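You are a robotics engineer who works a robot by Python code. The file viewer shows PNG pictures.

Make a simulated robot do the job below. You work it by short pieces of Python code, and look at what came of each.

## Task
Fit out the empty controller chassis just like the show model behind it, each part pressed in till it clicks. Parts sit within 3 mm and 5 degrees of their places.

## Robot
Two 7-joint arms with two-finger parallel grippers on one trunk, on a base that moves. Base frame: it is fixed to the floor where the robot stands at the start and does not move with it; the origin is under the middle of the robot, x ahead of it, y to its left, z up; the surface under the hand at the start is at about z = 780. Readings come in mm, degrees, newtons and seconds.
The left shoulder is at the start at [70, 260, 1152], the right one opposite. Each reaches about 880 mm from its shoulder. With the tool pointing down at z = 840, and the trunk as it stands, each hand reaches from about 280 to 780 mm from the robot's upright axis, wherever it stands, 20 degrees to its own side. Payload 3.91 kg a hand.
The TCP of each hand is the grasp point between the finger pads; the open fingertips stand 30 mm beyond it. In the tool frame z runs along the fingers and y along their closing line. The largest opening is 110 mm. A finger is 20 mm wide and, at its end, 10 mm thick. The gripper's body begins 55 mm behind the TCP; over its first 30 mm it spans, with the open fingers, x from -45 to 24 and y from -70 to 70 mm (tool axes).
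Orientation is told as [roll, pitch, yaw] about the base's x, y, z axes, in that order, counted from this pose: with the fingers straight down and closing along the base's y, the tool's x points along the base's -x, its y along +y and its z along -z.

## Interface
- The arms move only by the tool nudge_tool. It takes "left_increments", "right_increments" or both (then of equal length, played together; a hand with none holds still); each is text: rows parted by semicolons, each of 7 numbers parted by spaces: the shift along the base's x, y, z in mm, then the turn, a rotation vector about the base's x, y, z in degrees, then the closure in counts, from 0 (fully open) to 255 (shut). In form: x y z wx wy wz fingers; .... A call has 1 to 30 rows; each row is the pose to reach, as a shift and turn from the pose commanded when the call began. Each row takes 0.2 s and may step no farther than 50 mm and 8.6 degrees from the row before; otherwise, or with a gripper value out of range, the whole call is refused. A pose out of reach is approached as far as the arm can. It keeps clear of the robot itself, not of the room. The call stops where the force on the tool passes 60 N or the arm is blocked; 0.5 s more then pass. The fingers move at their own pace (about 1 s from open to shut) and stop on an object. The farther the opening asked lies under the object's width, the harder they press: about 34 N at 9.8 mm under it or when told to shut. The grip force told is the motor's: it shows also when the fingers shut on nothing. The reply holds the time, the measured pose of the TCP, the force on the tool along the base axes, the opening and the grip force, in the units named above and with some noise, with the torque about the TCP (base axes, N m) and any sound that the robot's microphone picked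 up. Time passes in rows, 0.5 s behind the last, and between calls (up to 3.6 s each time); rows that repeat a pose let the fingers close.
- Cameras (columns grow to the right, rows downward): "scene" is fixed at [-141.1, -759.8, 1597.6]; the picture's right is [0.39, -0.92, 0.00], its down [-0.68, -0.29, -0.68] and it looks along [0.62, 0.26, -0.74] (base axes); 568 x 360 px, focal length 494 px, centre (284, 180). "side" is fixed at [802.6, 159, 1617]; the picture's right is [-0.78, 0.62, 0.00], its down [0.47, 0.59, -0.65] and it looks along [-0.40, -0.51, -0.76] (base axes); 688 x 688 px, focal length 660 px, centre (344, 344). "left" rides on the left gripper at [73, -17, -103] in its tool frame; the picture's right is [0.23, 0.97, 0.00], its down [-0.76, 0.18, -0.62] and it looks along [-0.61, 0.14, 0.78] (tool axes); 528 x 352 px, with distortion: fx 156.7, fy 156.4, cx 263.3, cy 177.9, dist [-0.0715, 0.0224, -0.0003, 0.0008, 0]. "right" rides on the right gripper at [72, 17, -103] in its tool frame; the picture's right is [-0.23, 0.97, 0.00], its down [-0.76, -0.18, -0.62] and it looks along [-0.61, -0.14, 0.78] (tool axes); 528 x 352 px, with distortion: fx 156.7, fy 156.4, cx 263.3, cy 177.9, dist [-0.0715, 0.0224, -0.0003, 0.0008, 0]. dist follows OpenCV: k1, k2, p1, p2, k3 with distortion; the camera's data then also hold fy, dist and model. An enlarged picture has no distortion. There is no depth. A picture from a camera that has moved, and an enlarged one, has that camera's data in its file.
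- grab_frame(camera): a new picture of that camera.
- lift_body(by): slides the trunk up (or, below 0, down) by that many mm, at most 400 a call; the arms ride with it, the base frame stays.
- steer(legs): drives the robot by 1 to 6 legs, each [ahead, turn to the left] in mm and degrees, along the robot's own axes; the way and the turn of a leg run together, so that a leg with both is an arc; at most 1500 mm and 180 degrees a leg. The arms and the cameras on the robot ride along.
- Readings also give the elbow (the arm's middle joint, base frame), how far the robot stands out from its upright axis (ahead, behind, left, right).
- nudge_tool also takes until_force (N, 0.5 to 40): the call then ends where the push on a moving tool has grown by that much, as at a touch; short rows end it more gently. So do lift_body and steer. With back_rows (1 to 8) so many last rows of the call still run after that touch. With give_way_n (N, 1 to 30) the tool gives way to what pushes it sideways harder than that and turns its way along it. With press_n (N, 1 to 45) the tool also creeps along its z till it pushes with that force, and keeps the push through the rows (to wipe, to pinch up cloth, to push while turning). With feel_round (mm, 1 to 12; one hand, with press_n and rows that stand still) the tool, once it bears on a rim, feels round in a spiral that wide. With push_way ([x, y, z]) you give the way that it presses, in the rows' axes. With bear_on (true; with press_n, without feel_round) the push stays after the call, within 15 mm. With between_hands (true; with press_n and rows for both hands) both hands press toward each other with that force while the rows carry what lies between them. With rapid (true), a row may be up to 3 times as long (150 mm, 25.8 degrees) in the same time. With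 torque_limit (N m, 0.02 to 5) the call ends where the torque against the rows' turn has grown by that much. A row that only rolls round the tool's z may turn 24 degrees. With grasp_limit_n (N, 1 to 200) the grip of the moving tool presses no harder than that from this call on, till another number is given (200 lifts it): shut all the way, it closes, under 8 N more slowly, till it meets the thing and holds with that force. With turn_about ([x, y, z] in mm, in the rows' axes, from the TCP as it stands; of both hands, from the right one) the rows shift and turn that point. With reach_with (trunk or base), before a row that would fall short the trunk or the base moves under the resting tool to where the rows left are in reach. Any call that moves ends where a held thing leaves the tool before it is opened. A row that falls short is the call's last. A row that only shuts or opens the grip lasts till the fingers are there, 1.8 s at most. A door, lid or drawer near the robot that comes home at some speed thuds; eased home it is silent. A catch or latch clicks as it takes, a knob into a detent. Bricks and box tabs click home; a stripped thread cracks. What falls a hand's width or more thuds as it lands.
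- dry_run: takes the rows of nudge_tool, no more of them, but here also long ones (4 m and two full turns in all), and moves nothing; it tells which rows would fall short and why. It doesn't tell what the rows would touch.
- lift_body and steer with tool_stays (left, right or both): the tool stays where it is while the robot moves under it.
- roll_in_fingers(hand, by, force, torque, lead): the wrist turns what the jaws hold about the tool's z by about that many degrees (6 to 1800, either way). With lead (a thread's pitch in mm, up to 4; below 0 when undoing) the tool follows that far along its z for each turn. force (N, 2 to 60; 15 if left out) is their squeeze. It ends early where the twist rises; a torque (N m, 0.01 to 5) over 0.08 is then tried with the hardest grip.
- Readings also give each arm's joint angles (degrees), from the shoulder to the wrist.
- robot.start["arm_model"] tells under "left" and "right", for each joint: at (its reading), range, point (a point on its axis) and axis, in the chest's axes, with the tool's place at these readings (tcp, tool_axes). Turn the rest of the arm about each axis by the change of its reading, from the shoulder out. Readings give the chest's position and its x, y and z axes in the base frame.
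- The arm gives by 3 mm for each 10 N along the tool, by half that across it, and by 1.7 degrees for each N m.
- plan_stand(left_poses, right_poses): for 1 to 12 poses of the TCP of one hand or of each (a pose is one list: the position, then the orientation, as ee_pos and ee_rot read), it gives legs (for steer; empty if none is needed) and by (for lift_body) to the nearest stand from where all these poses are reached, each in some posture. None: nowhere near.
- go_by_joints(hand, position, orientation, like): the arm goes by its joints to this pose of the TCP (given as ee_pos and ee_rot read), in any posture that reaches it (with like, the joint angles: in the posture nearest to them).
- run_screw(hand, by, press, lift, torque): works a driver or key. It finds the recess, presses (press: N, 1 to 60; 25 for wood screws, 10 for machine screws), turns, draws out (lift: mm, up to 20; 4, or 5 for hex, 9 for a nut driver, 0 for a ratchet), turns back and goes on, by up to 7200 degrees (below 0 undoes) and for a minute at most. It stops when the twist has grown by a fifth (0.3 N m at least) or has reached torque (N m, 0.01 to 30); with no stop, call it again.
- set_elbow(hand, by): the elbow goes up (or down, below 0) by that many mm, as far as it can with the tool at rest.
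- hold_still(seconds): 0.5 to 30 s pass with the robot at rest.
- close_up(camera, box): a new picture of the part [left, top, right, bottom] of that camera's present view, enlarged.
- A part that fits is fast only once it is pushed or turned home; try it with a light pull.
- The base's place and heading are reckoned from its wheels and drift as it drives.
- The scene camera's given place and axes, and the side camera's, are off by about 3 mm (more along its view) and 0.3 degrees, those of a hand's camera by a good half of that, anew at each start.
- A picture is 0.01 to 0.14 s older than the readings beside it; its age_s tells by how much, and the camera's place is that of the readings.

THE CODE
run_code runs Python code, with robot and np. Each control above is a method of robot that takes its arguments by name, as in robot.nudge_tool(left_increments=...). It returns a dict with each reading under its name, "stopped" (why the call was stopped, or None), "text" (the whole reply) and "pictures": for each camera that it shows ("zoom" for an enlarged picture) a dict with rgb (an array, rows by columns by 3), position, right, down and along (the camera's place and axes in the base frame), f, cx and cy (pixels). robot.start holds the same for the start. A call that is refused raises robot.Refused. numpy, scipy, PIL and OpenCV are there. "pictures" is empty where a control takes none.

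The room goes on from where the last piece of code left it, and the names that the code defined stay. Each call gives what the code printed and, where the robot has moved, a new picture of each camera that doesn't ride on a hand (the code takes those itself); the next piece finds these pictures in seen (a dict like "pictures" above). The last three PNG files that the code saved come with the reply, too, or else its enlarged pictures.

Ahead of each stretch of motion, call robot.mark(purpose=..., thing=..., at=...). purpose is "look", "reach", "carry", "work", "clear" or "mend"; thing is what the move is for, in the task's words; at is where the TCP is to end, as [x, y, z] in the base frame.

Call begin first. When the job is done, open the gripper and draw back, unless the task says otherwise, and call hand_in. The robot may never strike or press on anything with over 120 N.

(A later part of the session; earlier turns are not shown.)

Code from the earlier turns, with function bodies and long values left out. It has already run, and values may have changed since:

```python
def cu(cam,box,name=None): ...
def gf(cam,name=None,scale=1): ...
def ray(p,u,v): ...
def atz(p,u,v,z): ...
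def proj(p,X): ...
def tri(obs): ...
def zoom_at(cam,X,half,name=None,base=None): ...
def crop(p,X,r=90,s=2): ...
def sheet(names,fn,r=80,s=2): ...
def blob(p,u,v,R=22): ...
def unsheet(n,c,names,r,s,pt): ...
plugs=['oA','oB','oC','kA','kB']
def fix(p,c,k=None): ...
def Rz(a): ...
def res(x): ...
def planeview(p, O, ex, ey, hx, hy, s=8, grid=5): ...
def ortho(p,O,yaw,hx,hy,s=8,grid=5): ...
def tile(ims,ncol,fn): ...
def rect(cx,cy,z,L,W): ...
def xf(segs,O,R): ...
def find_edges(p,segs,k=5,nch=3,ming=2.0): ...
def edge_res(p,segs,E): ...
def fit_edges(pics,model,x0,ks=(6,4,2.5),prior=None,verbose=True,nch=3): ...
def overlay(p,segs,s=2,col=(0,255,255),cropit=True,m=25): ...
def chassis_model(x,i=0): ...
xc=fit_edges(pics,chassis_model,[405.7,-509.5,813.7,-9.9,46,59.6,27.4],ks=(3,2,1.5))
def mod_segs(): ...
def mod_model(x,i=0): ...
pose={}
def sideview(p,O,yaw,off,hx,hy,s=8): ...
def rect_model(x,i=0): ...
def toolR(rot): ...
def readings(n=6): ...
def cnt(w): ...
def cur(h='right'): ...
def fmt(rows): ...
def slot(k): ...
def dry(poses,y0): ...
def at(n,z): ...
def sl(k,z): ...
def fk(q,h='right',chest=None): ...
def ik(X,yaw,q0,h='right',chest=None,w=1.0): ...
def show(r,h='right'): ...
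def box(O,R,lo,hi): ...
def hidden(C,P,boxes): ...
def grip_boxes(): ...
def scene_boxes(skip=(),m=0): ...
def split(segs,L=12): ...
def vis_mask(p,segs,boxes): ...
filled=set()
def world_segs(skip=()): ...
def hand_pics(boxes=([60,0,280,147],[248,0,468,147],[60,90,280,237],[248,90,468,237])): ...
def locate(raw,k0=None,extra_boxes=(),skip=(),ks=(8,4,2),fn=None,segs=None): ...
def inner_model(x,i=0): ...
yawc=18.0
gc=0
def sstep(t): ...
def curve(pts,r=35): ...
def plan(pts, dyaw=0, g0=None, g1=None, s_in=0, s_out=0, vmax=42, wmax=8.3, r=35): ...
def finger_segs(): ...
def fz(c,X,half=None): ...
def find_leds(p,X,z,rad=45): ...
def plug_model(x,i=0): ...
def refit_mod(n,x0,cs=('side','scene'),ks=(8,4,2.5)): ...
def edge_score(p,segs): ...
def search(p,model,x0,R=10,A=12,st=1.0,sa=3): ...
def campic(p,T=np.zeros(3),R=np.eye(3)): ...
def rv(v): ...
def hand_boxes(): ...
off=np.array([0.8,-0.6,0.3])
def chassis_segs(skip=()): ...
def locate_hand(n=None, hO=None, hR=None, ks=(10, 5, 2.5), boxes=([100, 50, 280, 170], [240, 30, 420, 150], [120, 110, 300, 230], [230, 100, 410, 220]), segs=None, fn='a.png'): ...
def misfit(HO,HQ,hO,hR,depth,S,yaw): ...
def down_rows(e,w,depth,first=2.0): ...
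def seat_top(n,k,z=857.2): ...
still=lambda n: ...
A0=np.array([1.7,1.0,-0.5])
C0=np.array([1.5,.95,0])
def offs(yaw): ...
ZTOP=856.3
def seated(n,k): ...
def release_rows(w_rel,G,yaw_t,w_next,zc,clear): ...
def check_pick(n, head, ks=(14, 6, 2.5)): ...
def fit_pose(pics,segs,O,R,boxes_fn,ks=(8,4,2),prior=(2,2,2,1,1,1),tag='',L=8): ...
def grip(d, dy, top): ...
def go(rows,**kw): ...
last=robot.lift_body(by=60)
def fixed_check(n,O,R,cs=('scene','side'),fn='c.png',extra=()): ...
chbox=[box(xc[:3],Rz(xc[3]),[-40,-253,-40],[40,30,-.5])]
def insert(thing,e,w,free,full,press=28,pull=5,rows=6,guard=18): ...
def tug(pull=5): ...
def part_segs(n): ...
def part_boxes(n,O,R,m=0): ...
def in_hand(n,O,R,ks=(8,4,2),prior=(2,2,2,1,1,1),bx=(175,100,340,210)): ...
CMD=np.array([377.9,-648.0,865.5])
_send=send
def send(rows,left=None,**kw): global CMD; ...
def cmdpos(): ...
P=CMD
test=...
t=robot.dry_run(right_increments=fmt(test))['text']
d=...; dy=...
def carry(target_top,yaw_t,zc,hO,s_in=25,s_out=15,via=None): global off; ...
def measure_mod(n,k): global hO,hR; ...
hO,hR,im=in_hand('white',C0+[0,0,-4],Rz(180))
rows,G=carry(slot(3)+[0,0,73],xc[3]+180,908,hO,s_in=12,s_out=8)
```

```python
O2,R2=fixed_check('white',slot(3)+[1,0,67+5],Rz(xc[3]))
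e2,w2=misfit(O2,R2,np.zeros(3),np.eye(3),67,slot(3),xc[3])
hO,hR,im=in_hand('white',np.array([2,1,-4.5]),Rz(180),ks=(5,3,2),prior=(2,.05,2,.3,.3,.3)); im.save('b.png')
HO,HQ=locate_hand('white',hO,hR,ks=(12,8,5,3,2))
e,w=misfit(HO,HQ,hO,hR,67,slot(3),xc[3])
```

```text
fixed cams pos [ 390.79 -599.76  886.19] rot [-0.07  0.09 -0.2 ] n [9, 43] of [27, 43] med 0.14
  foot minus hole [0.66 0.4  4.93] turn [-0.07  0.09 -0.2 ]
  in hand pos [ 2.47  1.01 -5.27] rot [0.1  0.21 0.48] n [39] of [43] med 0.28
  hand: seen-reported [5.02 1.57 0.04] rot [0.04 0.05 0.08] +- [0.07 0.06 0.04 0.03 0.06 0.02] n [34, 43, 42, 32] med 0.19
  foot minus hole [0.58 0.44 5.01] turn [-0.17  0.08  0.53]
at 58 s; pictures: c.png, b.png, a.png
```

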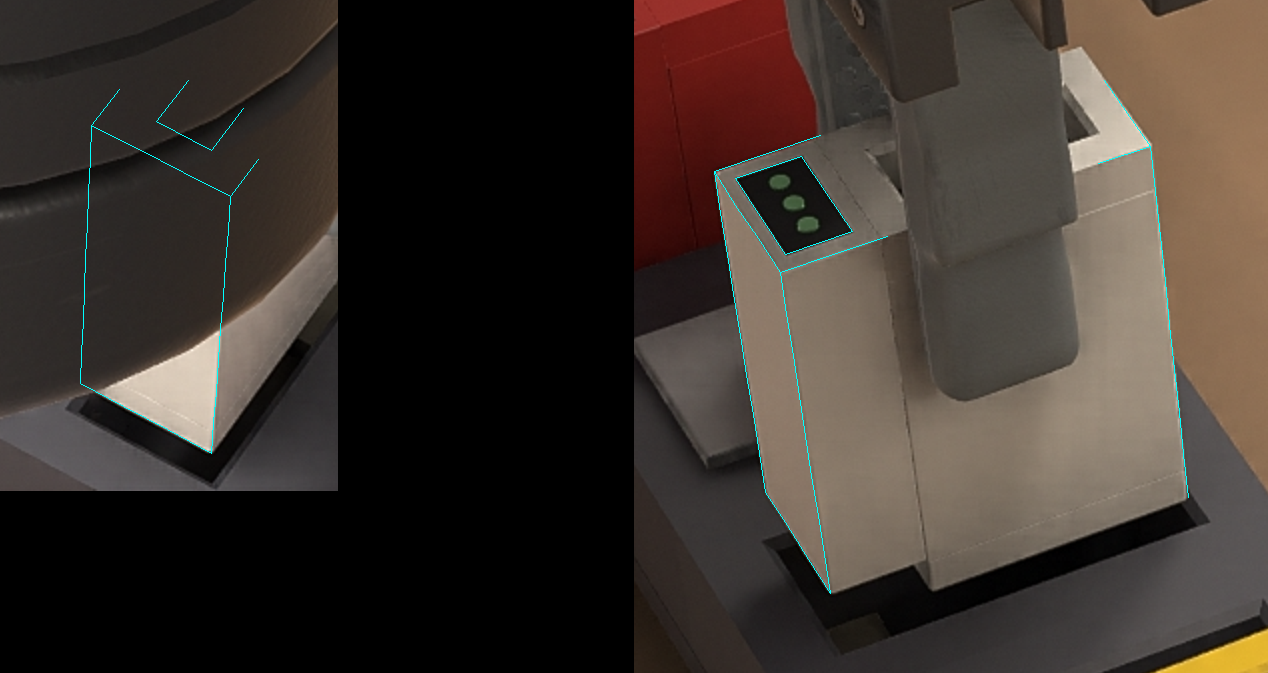

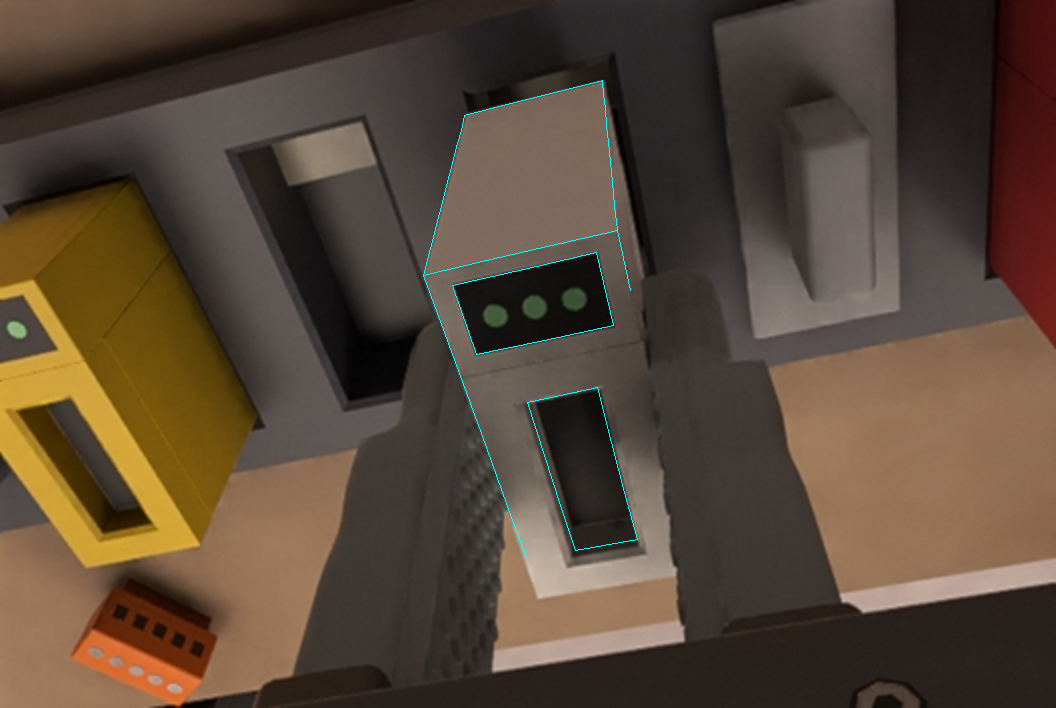

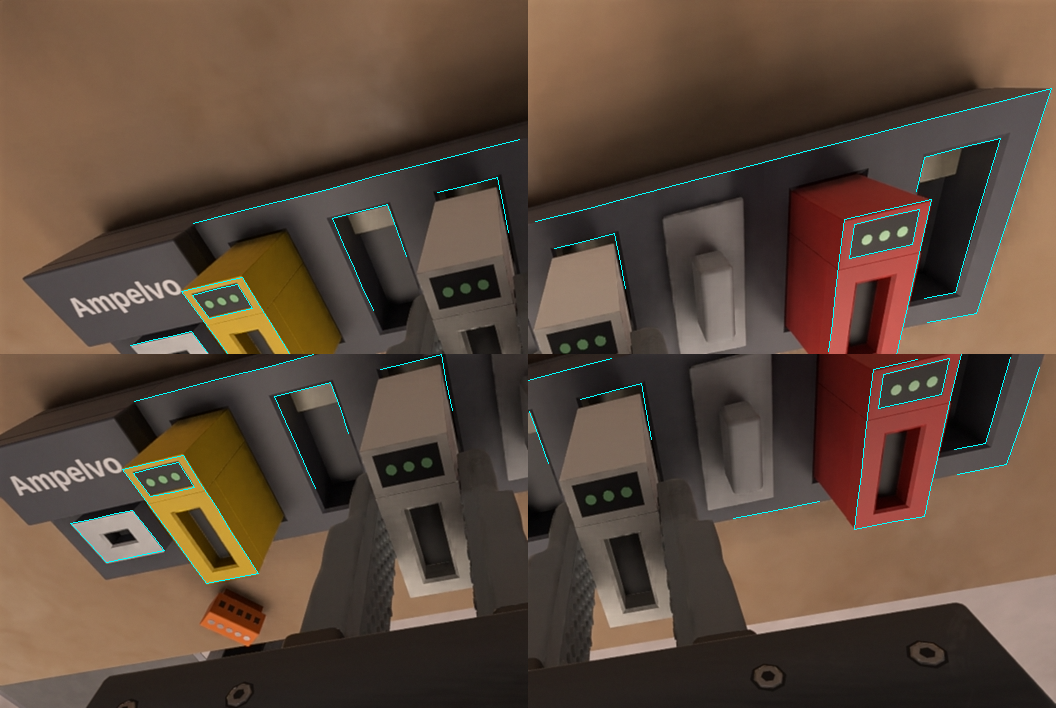

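```python
insert('white ENC module',np.array([.75,.3,5.]),[0,0,-.1],17,25)
O2,R2=fixed_check('white',np.array([*slot(3)[:2],ZTOP]),Rz(xc[3]),extra=chbox)
```

```text
t 59.7 pos [388.2, -600.3, 870.2] rot [0.1, -0.2, 170.0] F [0.1, -0.8, 3.1] M [0.0, 0.04, -0.01] w 23.5 gf 34.5 q [98.0, 79.4, -116.5, 94.7, -71.6, -0.1, -64.9] stopped None
   >> right joints allow a turn about the tool's z of: [230.0, -110.0]
   read-cmd [0.76 0.65 1.75] chest [0.3, 0.3, 1211.3]
in by 16.3
t 61.2 pos [387.3, -599.1, 860.6] rot [0.4, -0.1, 169.8] F [-1.9, -4.9, 24.8] M [-0.08, 0.18, 0.04] w 23.5 gf 34.0 q [96.0, 78.7, -116.8, 93.6, -69.4, -0.3, -65.2] stopped None
   >> right joints allow a turn about the tool's z of: [240.0, -110.0] | heard: snap
   read-cmd [-0.14  1.85 10.42] chest [-1.1, 1.9, 1211.4]
in by 25.9 of 25
t 62.2 pos [387.3, -599.5, 860.7] rot [0.1, -0.2, 169.8] F [0.6, -0.5, -6.3] M [-0.02, -0.06, 0.0] w 23.5 gf 33.6 q [96.3, 79.3, -116.2, 94.6, -70.1, -0.5, -64.9] stopped None
   >> right joints allow a turn about the tool's z of: [240.0, -110.0]
   read-cmd [-0.14  1.45 -1.65] chest [0.0, -1.6, 1210.8]
pull -6.3 rose 0.1
  fixed cams pos [ 390.   -600.08  855.91] rot [-0.34  0.07 -0.28] n [6, 29] of [18, 29] med 0.08
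at 62 s; pictures: scene, side, c.png
```

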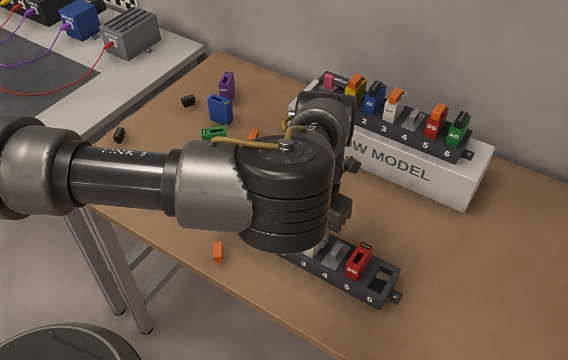

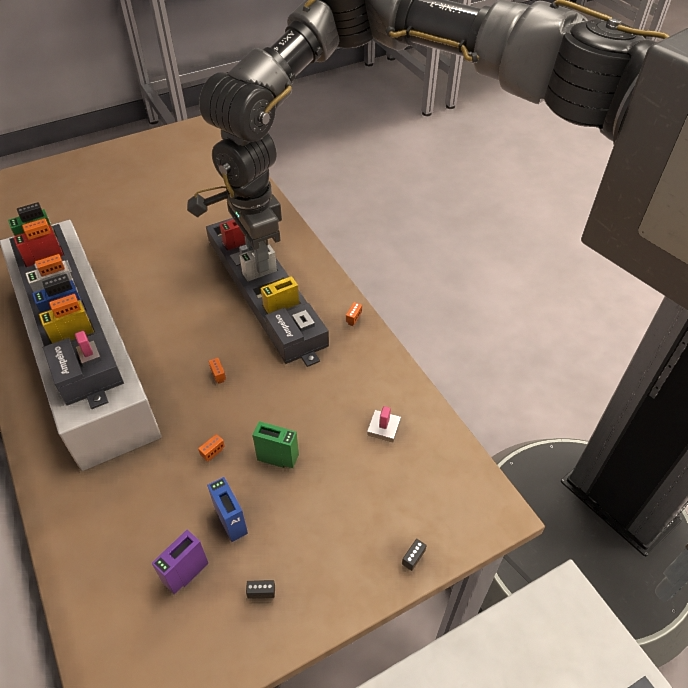

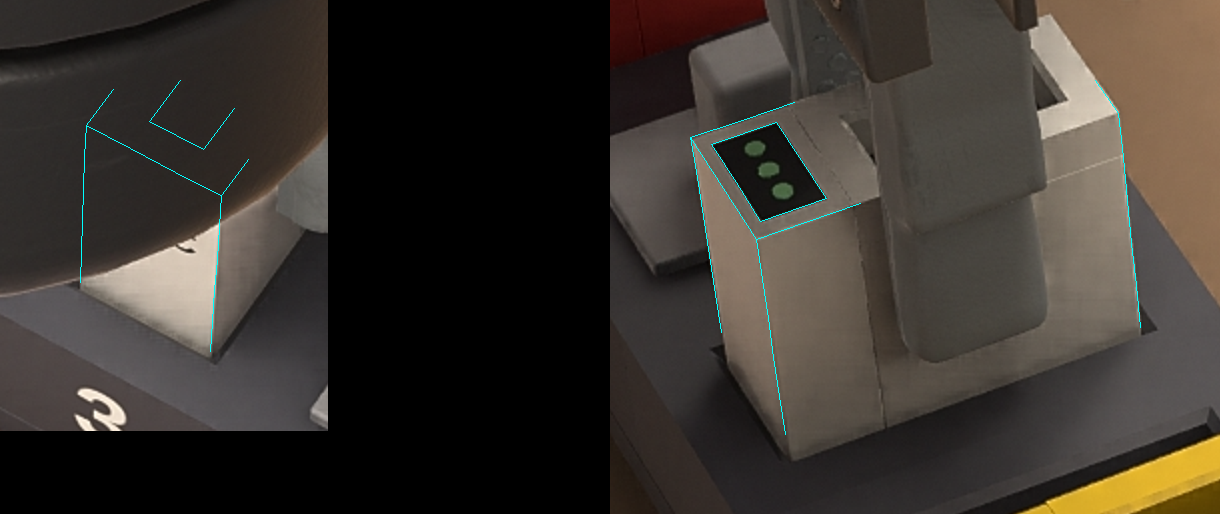

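```python
ZTOP=856.1
seated('white',3)
x,pp=refit_mod('blue',pose['blue'],cs=('side',),ks=(4,2))
G=np.array(at('blue',886))-A0
rows=release_rows(33,G,pose['blue'][3]-180,44,918,32)
robot.mark(purpose='reach',thing='blue AI module',at=[*G[:2].tolist(),852])
go(rows)
d,dy=check_pick('blue',0)
```

```text
fit [ 675.83 -246.37  848.17  262.32] +- [0.03 0.05 0.05 0.11] n [24] med 0.21
t 67.2 pos [674.4, -246.2, 886.3] rot [-0.1, 0.0, 82.6] F [0.7, 0.3, -0.3] M [0.01, 0.0, 0.0] w 42.7 gf 0.1 q [91.8, 11.3, -118.7, 44.4, -70.6, 21.0, 43.7] stopped None
   >> right joints allow a turn about the tool's z of: [140.0, -230.0]
   read-cmd [ 0.26  1.16 -0.2 ] chest [-0.0, -0.2, 1211.8]
  in hand pos [  1.78   0.01 -38.69] rot [ 0.04  0.1  -0.09] n [49] of [62] med 0.14
  part from fingers [  1.03   0.15 -38.69] yaw -0.41
at 67 s; pictures: scene, side, a.png
```

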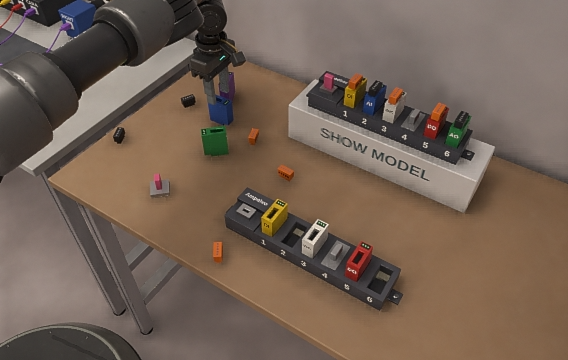

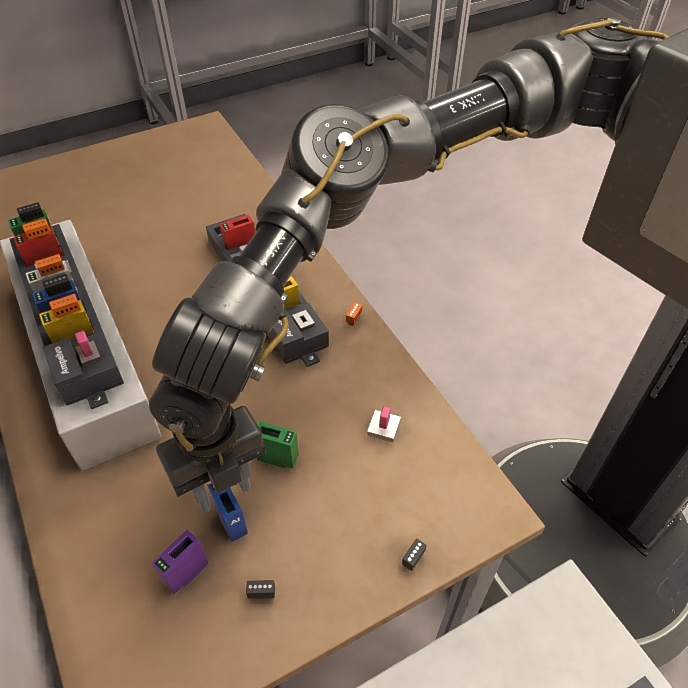

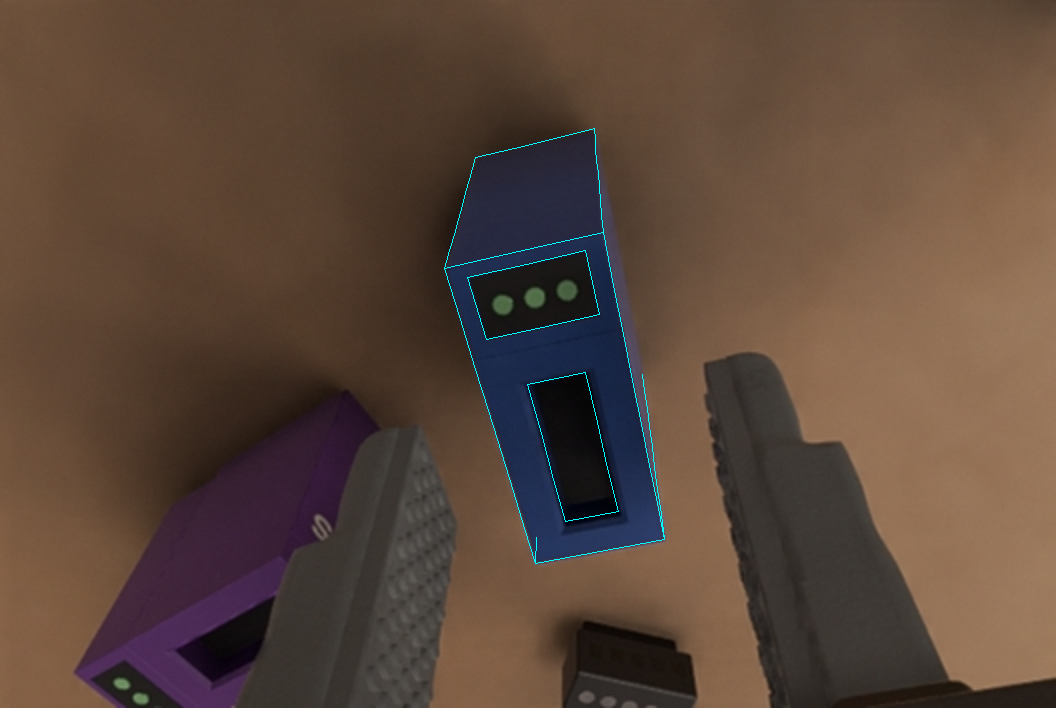

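```python
def measure_mod(n,k):
    global hO,hR
    hO,hR,im=in_hand(n,hO,hR,ks=(5,3,2),prior=(2,.1,2,.3,.3,.3)); im.save('b.png')
    HO,HQ=locate_hand(n,hO,hR,ks=(12,8,5,3,2))
    e,w=misfit(HO,HQ,hO,hR,67,slot(k),xc[3])
    O2,R2=fixed_check(n,HO+HQ@hO,HQ@hR)
    e2,w2=misfit(O2,R2,np.zeros(3),np.eye(3),67,slot(k),xc[3])
    return e,w,e2,w2
grip(d*[.6,.6,1],dy*.6,-5)
assert 22<last['right_width']<25
hO,hR,im=in_hand('blue',np.array([1.5,1.1,-5]),Rz(180),prior=(2,.1,2,.3,.3,.3))
A0=np.array([2.2,1.0,0.])
rows,G=carry(slot(2)+[0,0,73],xc[3]+180,946,hO,s_in=25,s_out=60)
robot.mark(purpose='carry',thing='blue AI module',at=G.tolist())
go(rows)
e,w,e2,w2=measure_mod('blue',2)
```

```text
t 69.0 pos [674.0, -246.0, 853.5] rot [0.0, 0.0, 82.2] F [0.0, 0.0, -0.5] M [0.0, 0.05, -0.01] w 23.6 gf 34.3 q [88.1, 9.8, -119.6, 40.3, -68.1, 21.0, 43.0] stopped None
   >> right joints allow a turn about the tool's z of: [170.0, -230.0]
   read-cmd [-0.76  1.27  0.69] chest [0.4, -0.1, 1211.8]
  in hand pos [ 1.31  1.08 -4.53] rot [-0.24  0.    0.27] n [37] of [44] med 0.17
t 72.7 pos [396.3, -553.8, 893.4] rot [0.0, -0.1, 170.2] F [-0.3, -0.1, -0.6] M [0.03, 0.01, 0.0] w 23.6 gf 34.5 q [111.9, 75.9, -129.7, 103.7, -70.9, 0.8, -54.0] stopped None
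   >> right joints allow a turn about the tool's z of: [220.0, -120.0]
   read-cmd [0.68 1.98 1.6 ] chest [0.6, 0.3, 1211.8]
  in hand pos [ 1.26  1.09 -4.56] rot [-0.06  0.02  0.18] n [37] of [44] med 0.23
  hand: seen-reported [ 4.02 -0.04  0.09] rot [0.08 0.05 0.09] +- [0.07 0.05 0.05 0.04 0.06 0.02] n [24, 39, 29, 33] med 0.18
  foot minus hole [0.81 0.7  7.67] turn [0.39 0.08 0.71]
  fixed cams pos [ 398.79 -554.64  888.38] rot [ 0.03 -0.07 -0.74] n [17, 39] of [27, 39] med 0.14
  foot minus hole [0.81 0.79 7.12] turn [ 0.42  0.   -0.03]
at 73 s; pictures: scene, side, b.png, a.png, c.png
```

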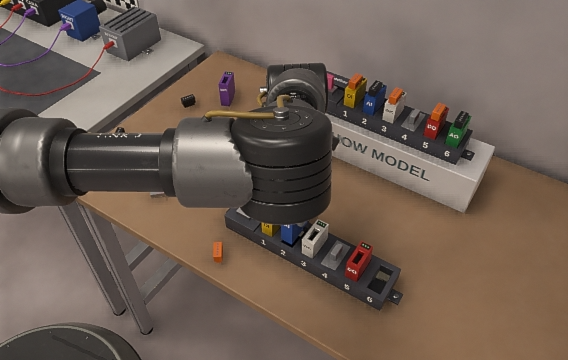

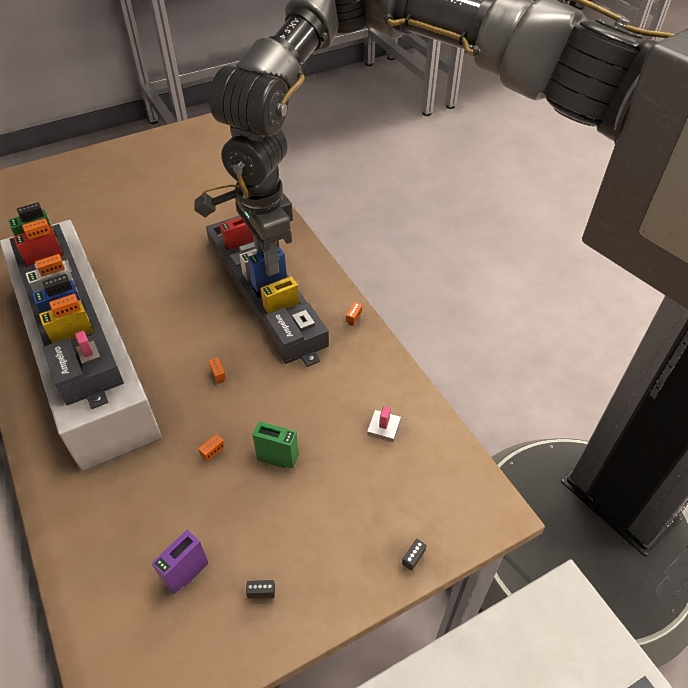

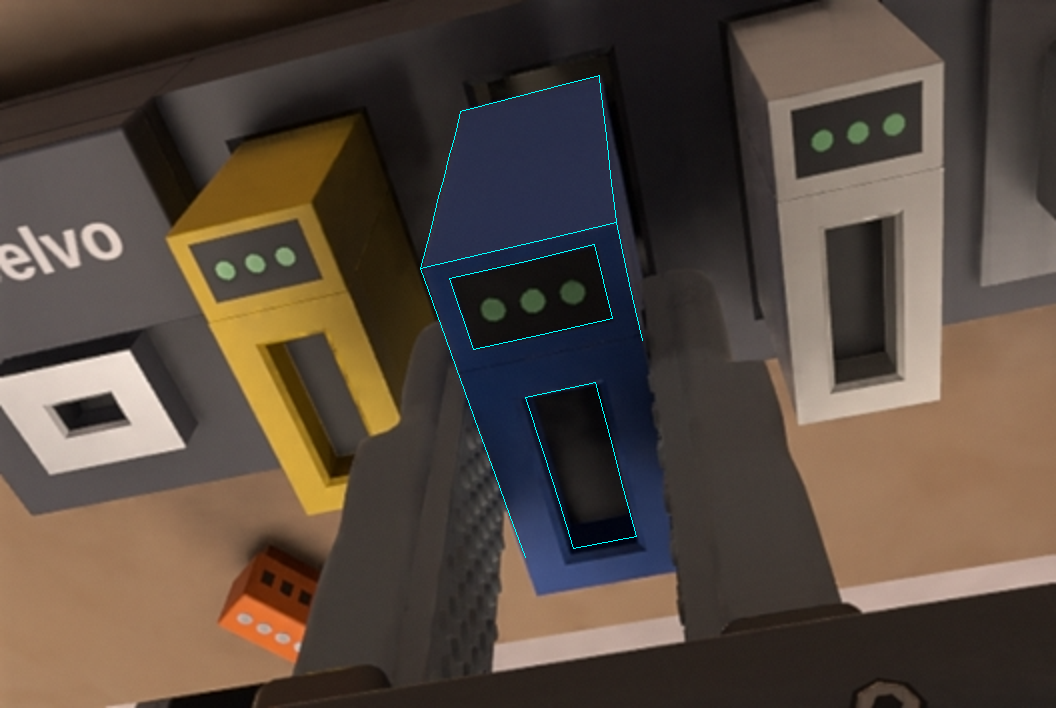

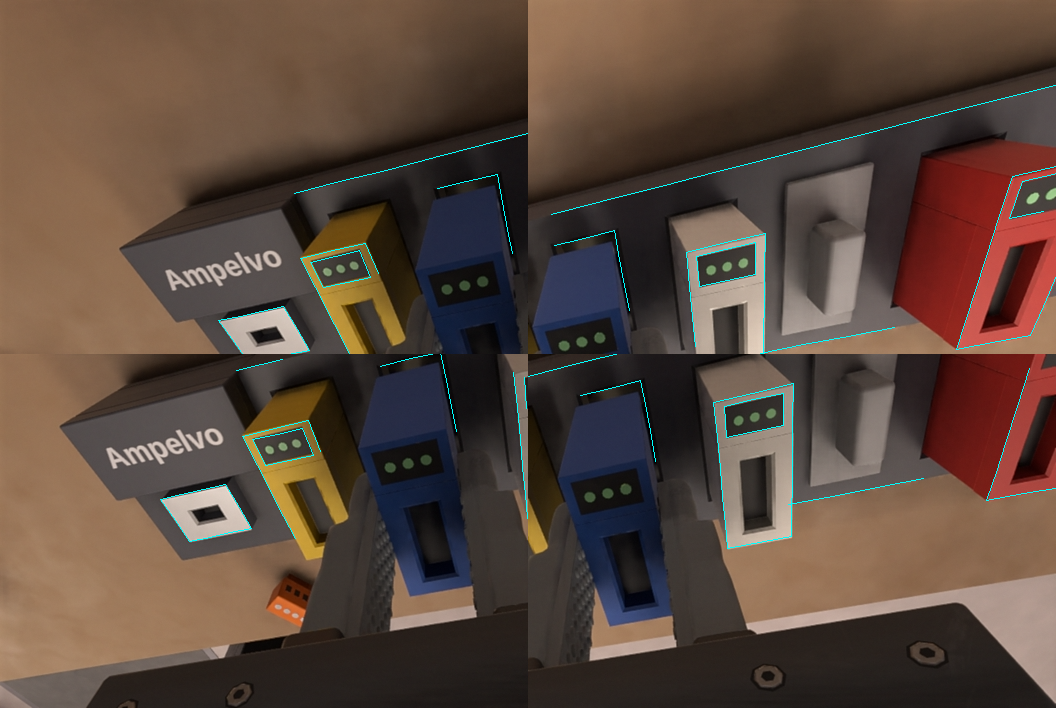

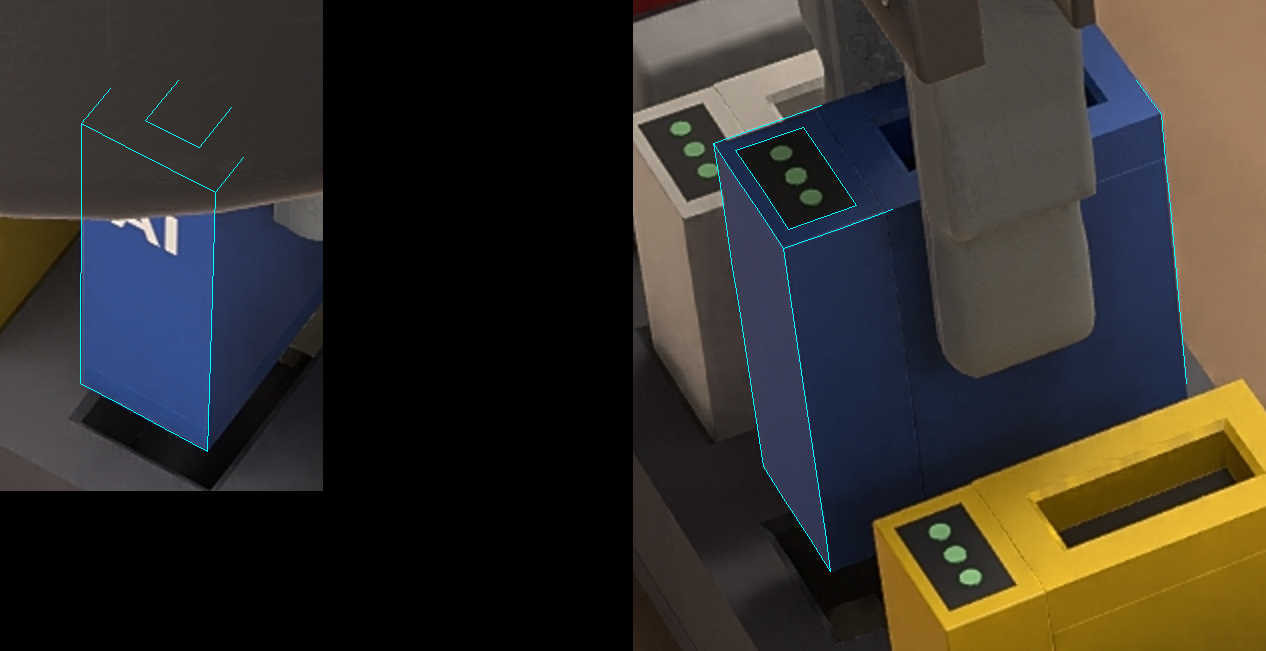

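```python
insert('blue AI module',np.array([.8,.7,7.]),[0,0,-.1],17,25)
O2,R2=fixed_check('blue',np.array([*slot(2)[:2],ZTOP]),Rz(xc[3]),extra=chbox)
```

```text
t 74.4 pos [394.6, -555.0, 870.5] rot [0.2, -0.4, 170.1] F [-1.9, -0.9, 3.8] M [-0.07, 0.14, -0.02] w 23.6 gf 33.9 q [104.3, 75.3, -125.8, 101.8, -68.3, -0.8, -55.0] stopped None
   >> right joints allow a turn about the tool's z of: [230.0, -120.0]
   read-cmd [-0.22  1.48  2.7 ] chest [-1.7, 0.2, 1212.1]
in by 15.9
t 75.8 pos [393.9, -555.3, 859.5] rot [0.5, -0.1, 170.1] F [-3.9, -6.0, 25.4] M [-0.18, 0.17, 0.0] w 23.6 gf 34.3 q [102.3, 74.8, -125.9, 100.9, -66.2, -1.5, -55.3] stopped None
   >> right joints allow a turn about the tool's z of: [230.0, -120.0] | heard: snap
   read-cmd [-0.92  1.18 10.67] chest [-1.9, 1.2, 1212.9]
in by 26.9 of 25
t 76.6 pos [395.7, -556.0, 860.2] rot [-0.1, -0.5, 170.1] F [-3.2, 2.1, -4.6] M [0.05, 0.11, -0.01] w 23.6 gf 34.0 q [100.7, 75.7, -122.5, 101.1, -68.2, -1.3, -55.7] stopped None
   >> right joints allow a turn about the tool's z of: [230.0, -120.0]
   read-cmd [ 0.88  0.48 -1.04] chest [-0.6, -1.2, 1210.7]
pull -4.6 rose 0.7
  fixed cams pos [ 398.43 -555.27  856.11] rot [0.19 0.51 0.14] n [12, 27] of [18, 27] med 0.13
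at 77 s; pictures: scene, side, c.png
```

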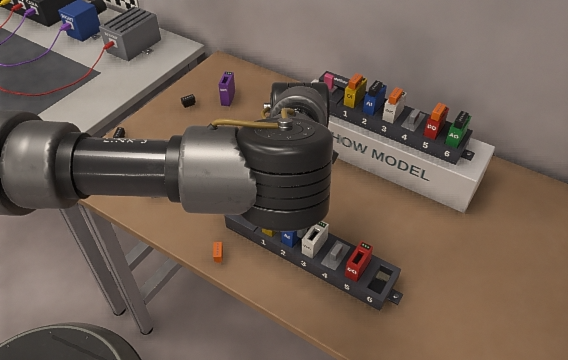

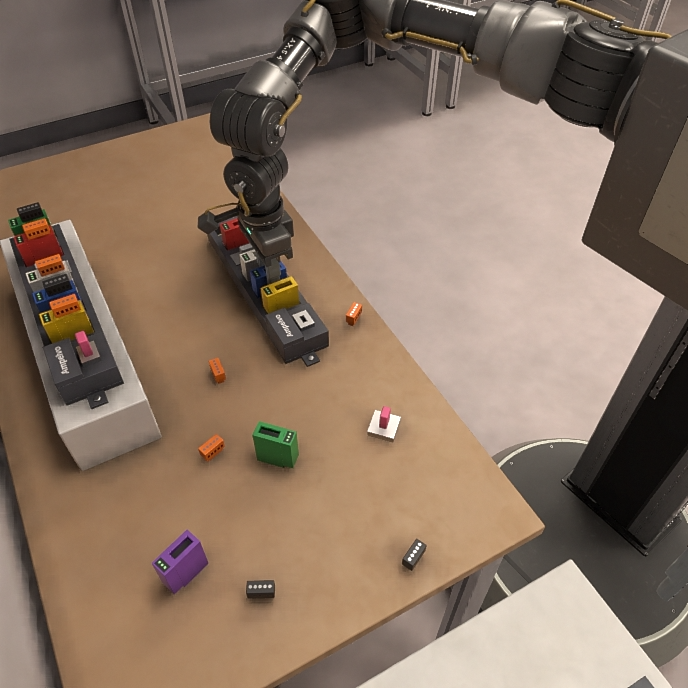

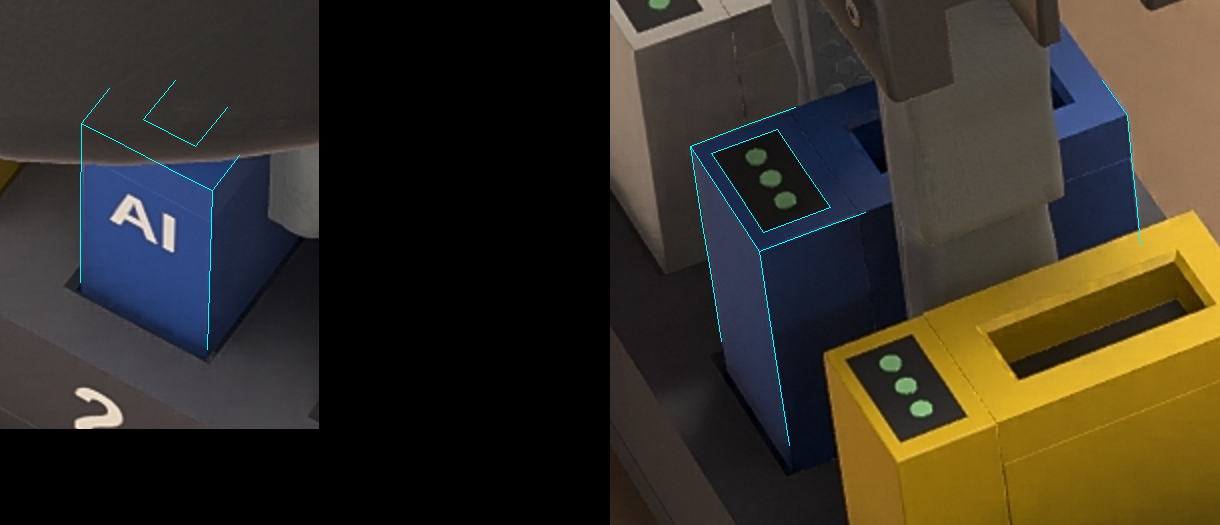

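```python
seated('blue',2)
x,pp=refit_mod('green',pose['green'],cs=('side',),ks=(4,2))
A0=np.array([2.2,1.3,0.])
G=np.array(at('green',886))-A0
rows=release_rows(32,G,pose['green'][3],44,922,36)
robot.mark(purpose='reach',thing='green AO module',at=[*G[:2].tolist(),852])
go(rows)
d,dy=check_pick('green',0)
```

```text
fit [ 570.83 -286.62  848.16  123.81] +- [0.04 0.05 0.05 0.15] n [24] med 0.14
t 80.8 pos [569.8, -287.7, 886.2] rot [0.0, 0.0, 124.0] F [-0.7, -0.3, 0.6] M [-0.01, 0.0, -0.01] w 42.7 gf 0.0 q [95.7, 32.1, -113.8, 86.8, -69.5, 5.9, 20.8] stopped None
   >> right joints allow a turn about the tool's z of: [150.0, -200.0]
   read-cmd [1.17 0.21 0.2 ] chest [-0.5, -0.9, 1210.8]
  in hand pos [  2.44   1.52 -39.01] rot [-0.03  0.13 -0.09] n [50] of [62] med 0.15
  part from fingers [ -1.     0.46 -39.01] yaw -0.2
at 81 s; pictures: scene, side, a.png
```

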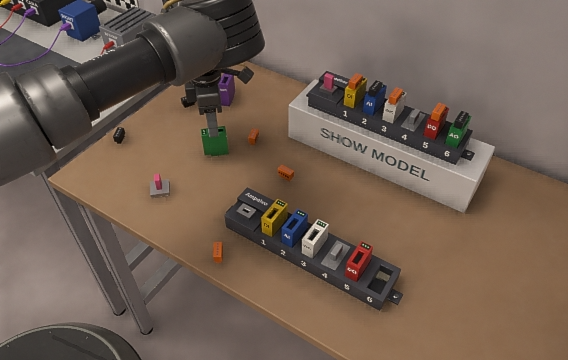

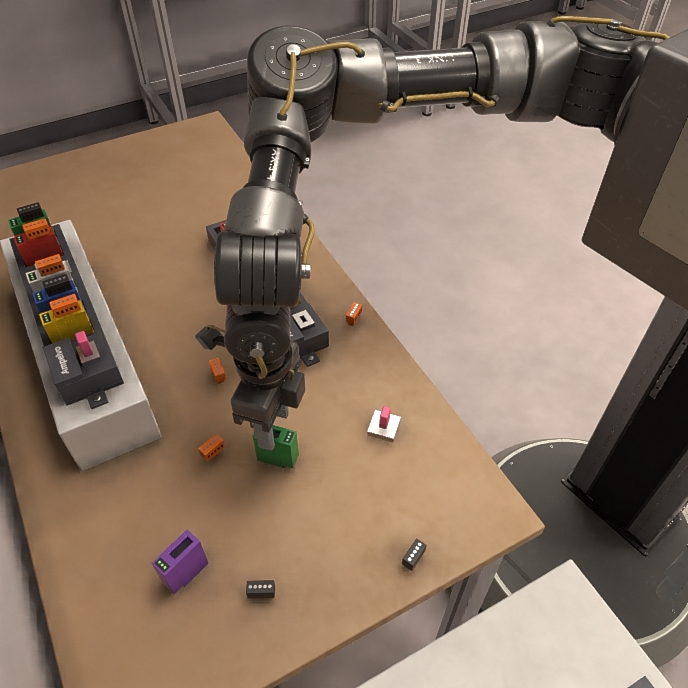

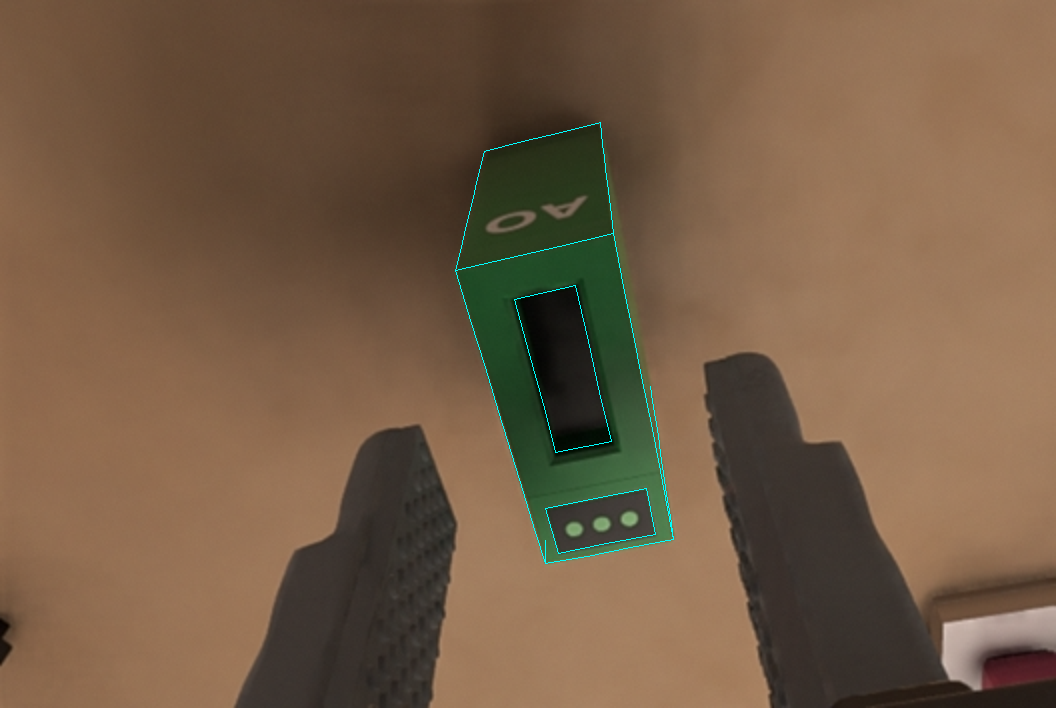

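```python
grip(d*[.6,.6,1],dy*.6,-5)
assert 22<last['right_width']<25
hO,hR,im=in_hand('green',np.array([1.5,1.1,-5]),np.eye(3),prior=(2,.1,2,.3,.3,.3))
rows,G=carry(slot(6)+[0,0,73],xc[3],946,hO,s_in=25,s_out=60)
robot.mark(purpose='carry',thing='green AO module',at=G.tolist())
go(rows)
e,w,e2,w2=measure_mod('green',6)
```

```text
t 82.5 pos [569.3, -286.8, 851.1] rot [-0.1, 0.1, 124.1] F [-0.1, 0.0, -0.4] M [0.0, -0.01, 0.0] w 23.6 gf 33.8 q [91.8, 31.5, -114.4, 84.5, -66.8, 3.6, 19.3] stopped None
   >> right joints allow a turn about the tool's z of: [160.0, -200.0]
   read-cmd [ 1.27  0.83 -0.89] chest [-0.4, -0.8, 1210.8]
  in hand pos [ 2.75  1.   -4.52] rot [0.21 0.1  0.18] n [32] of [38] med 0.32
t 87.2 pos [364.2, -736.4, 893.5] rot [-0.2, 0.0, -9.8] F [0.1, 0.4, -0.2] M [-0.01, -0.01, -0.02] w 23.6 gf 33.6 q [105.1, 80.2, -123.8, 65.6, -73.7, 9.9, 85.9] stopped None
   >> right joints allow a turn about the tool's z of: [80.0, -260.0]
   read-cmd [1.53 0.89 1.72] chest [1.1, -0.2, 1212.1]
  in hand pos [ 2.56  1.04 -4.14] rot [ 0.03  0.04 -0.05] n [32] of [38] med 0.16
  hand: seen-reported [-0.72 -0.2  -0.4 ] rot [ 0.01 -0.09  0.05] +- [0.13 0.07 0.3  0.11 0.08 0.05] n [5, 33, 4, 36] med 0.22
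  foot minus hole [0.02 0.21 7.69] turn [0.07 0.04 0.35]
  fixed cams pos [ 365.82 -736.21  888.48] rot [-0.03 -0.1  -0.63] n [29, 42] of [32, 42] med 0.16
  foot minus hole [-0.21 -0.01  7.21] turn [ 0.04 -0.06 -0.28]
at 87 s; pictures: scene, side, b.png, a.png, c.png
```

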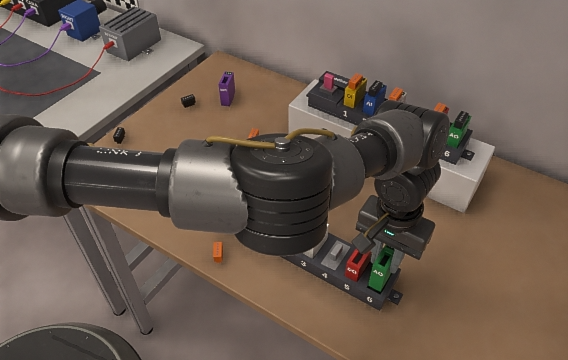

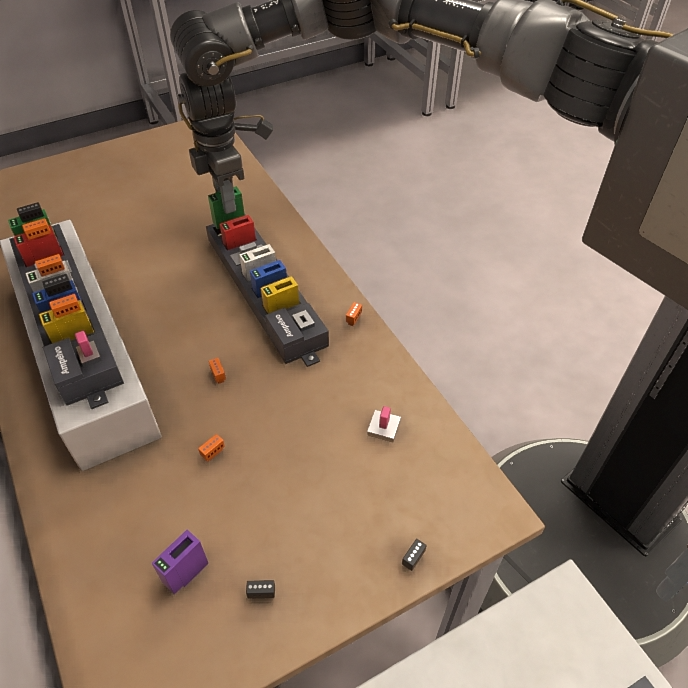

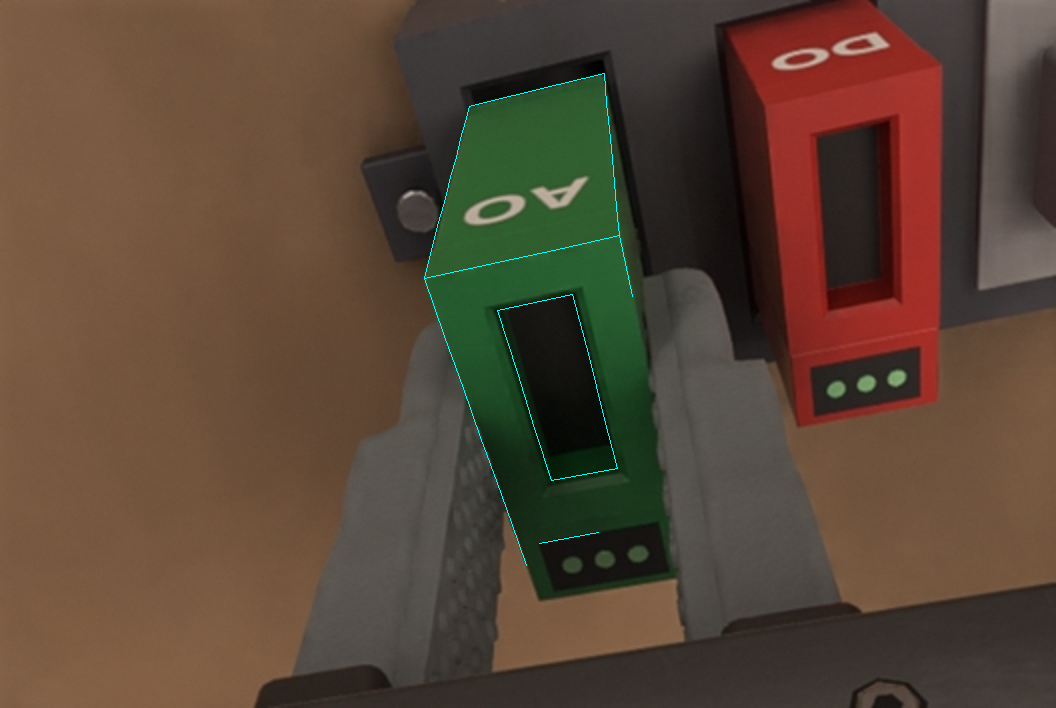

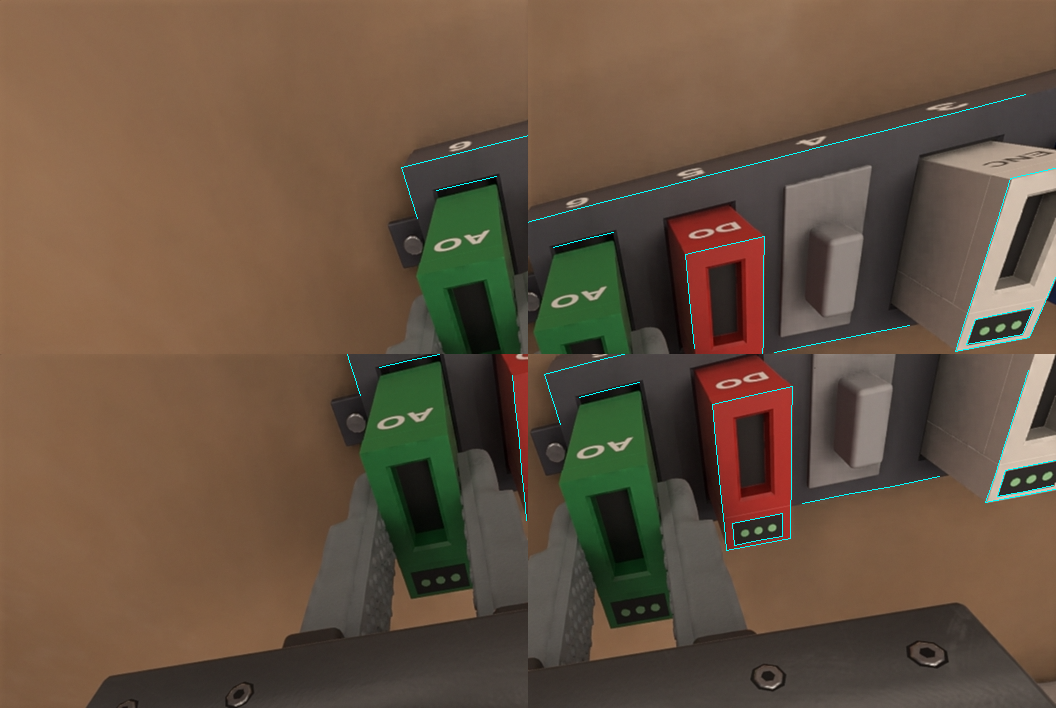

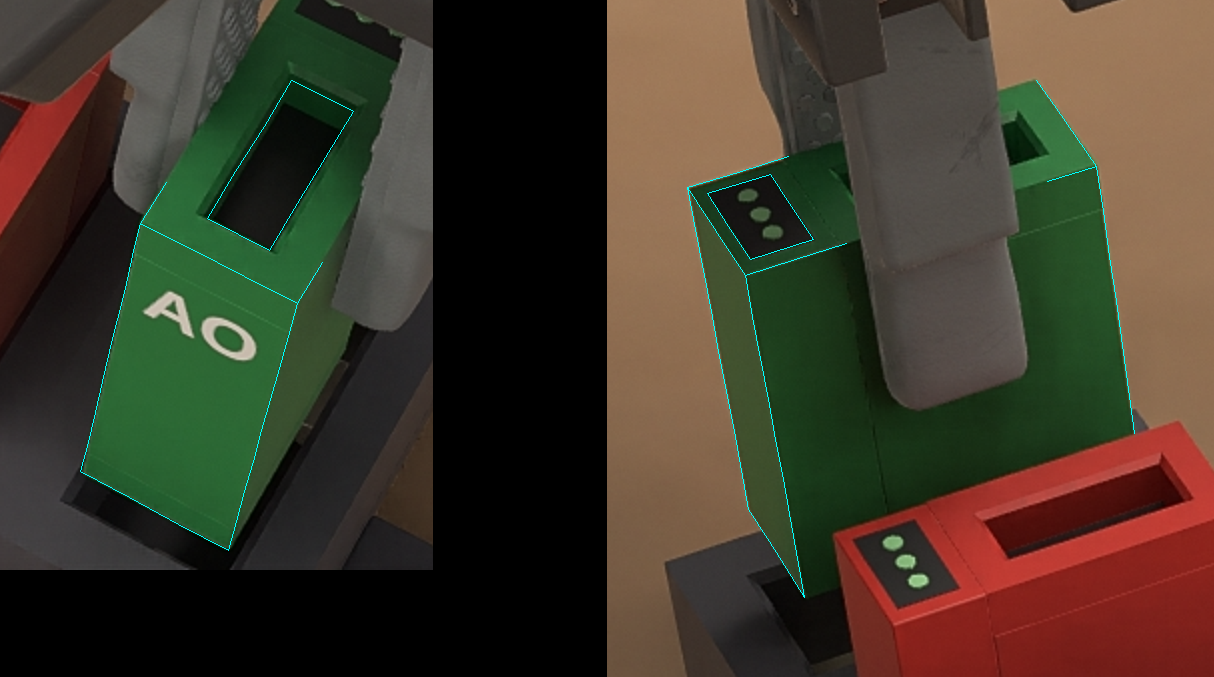

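```python
insert('green AO module',np.array([-.2,0,7.]),[0,0,0],17,25)
O2,R2=fixed_check('green',np.array([*slot(6)[:2],ZTOP]),Rz(xc[3]),extra=chbox)
ims=[]
for n in plugs: ims.append(overlay(fz('side',pose[n][:3]),plug_model(pose[n]),s=1))
ims.append(overlay(fz('side',pose['pink'][:3]),xf(rect(0,0,0,20,12),pose['pink'][:3],Rz(pose['pink'][3])),s=1,m=60))
tile(ims,3,'a.png')
```

```text
t 89.1 pos [363.0, -737.4, 869.1] rot [-0.4, -0.3, -10.0] F [2.4, -3.5, 3.1] M [-0.11, -0.09, 0.01] w 23.6 gf 34.2 q [100.6, 79.7, -124.0, 65.7, -68.7, 11.0, 87.4] stopped None
   >> right joints allow a turn about the tool's z of: [80.0, -260.0]
   read-cmd [ 0.13 -0.11  1.32] chest [1.3, -0.0, 1212.1]
in by 17.4
t 90.5 pos [365.0, -735.4, 859.8] rot [-0.6, -0.3, -9.9] F [2.0, -6.7, 20.8] M [-0.17, 0.15, 0.03] w 23.6 gf 33.9 q [97.9, 78.8, -124.1, 64.6, -66.3, 11.9, 87.9] stopped None
   >> right joints allow a turn about the tool's z of: [80.0, -260.0] | heard: snap
   read-cmd [2.13 1.89 8.74] chest [-1.4, 2.6, 1211.4]
in by 26.7 of 25
t 91.3 pos [365.0, -735.8, 859.8] rot [-0.3, -0.1, -9.9] F [3.1, -0.1, -1.2] M [-0.06, -0.04, -0.08] w 23.6 gf 33.4 q [98.4, 79.3, -123.7, 65.1, -67.1, 11.7, 87.7] stopped None
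   >> right joints allow a turn about the tool's z of: [80.0, -260.0]
   read-cmd [ 2.13  1.49 -1.79] chest [1.1, -0.0, 1210.6]
pull -1.2 rose 0.0
  fixed cams pos [ 365.92 -736.    856.07] rot [-0.19  0.12 -0.1 ] n [22, 26] of [23, 26] med 0.16
at 91 s; pictures: scene, side, c.png, a.png
```

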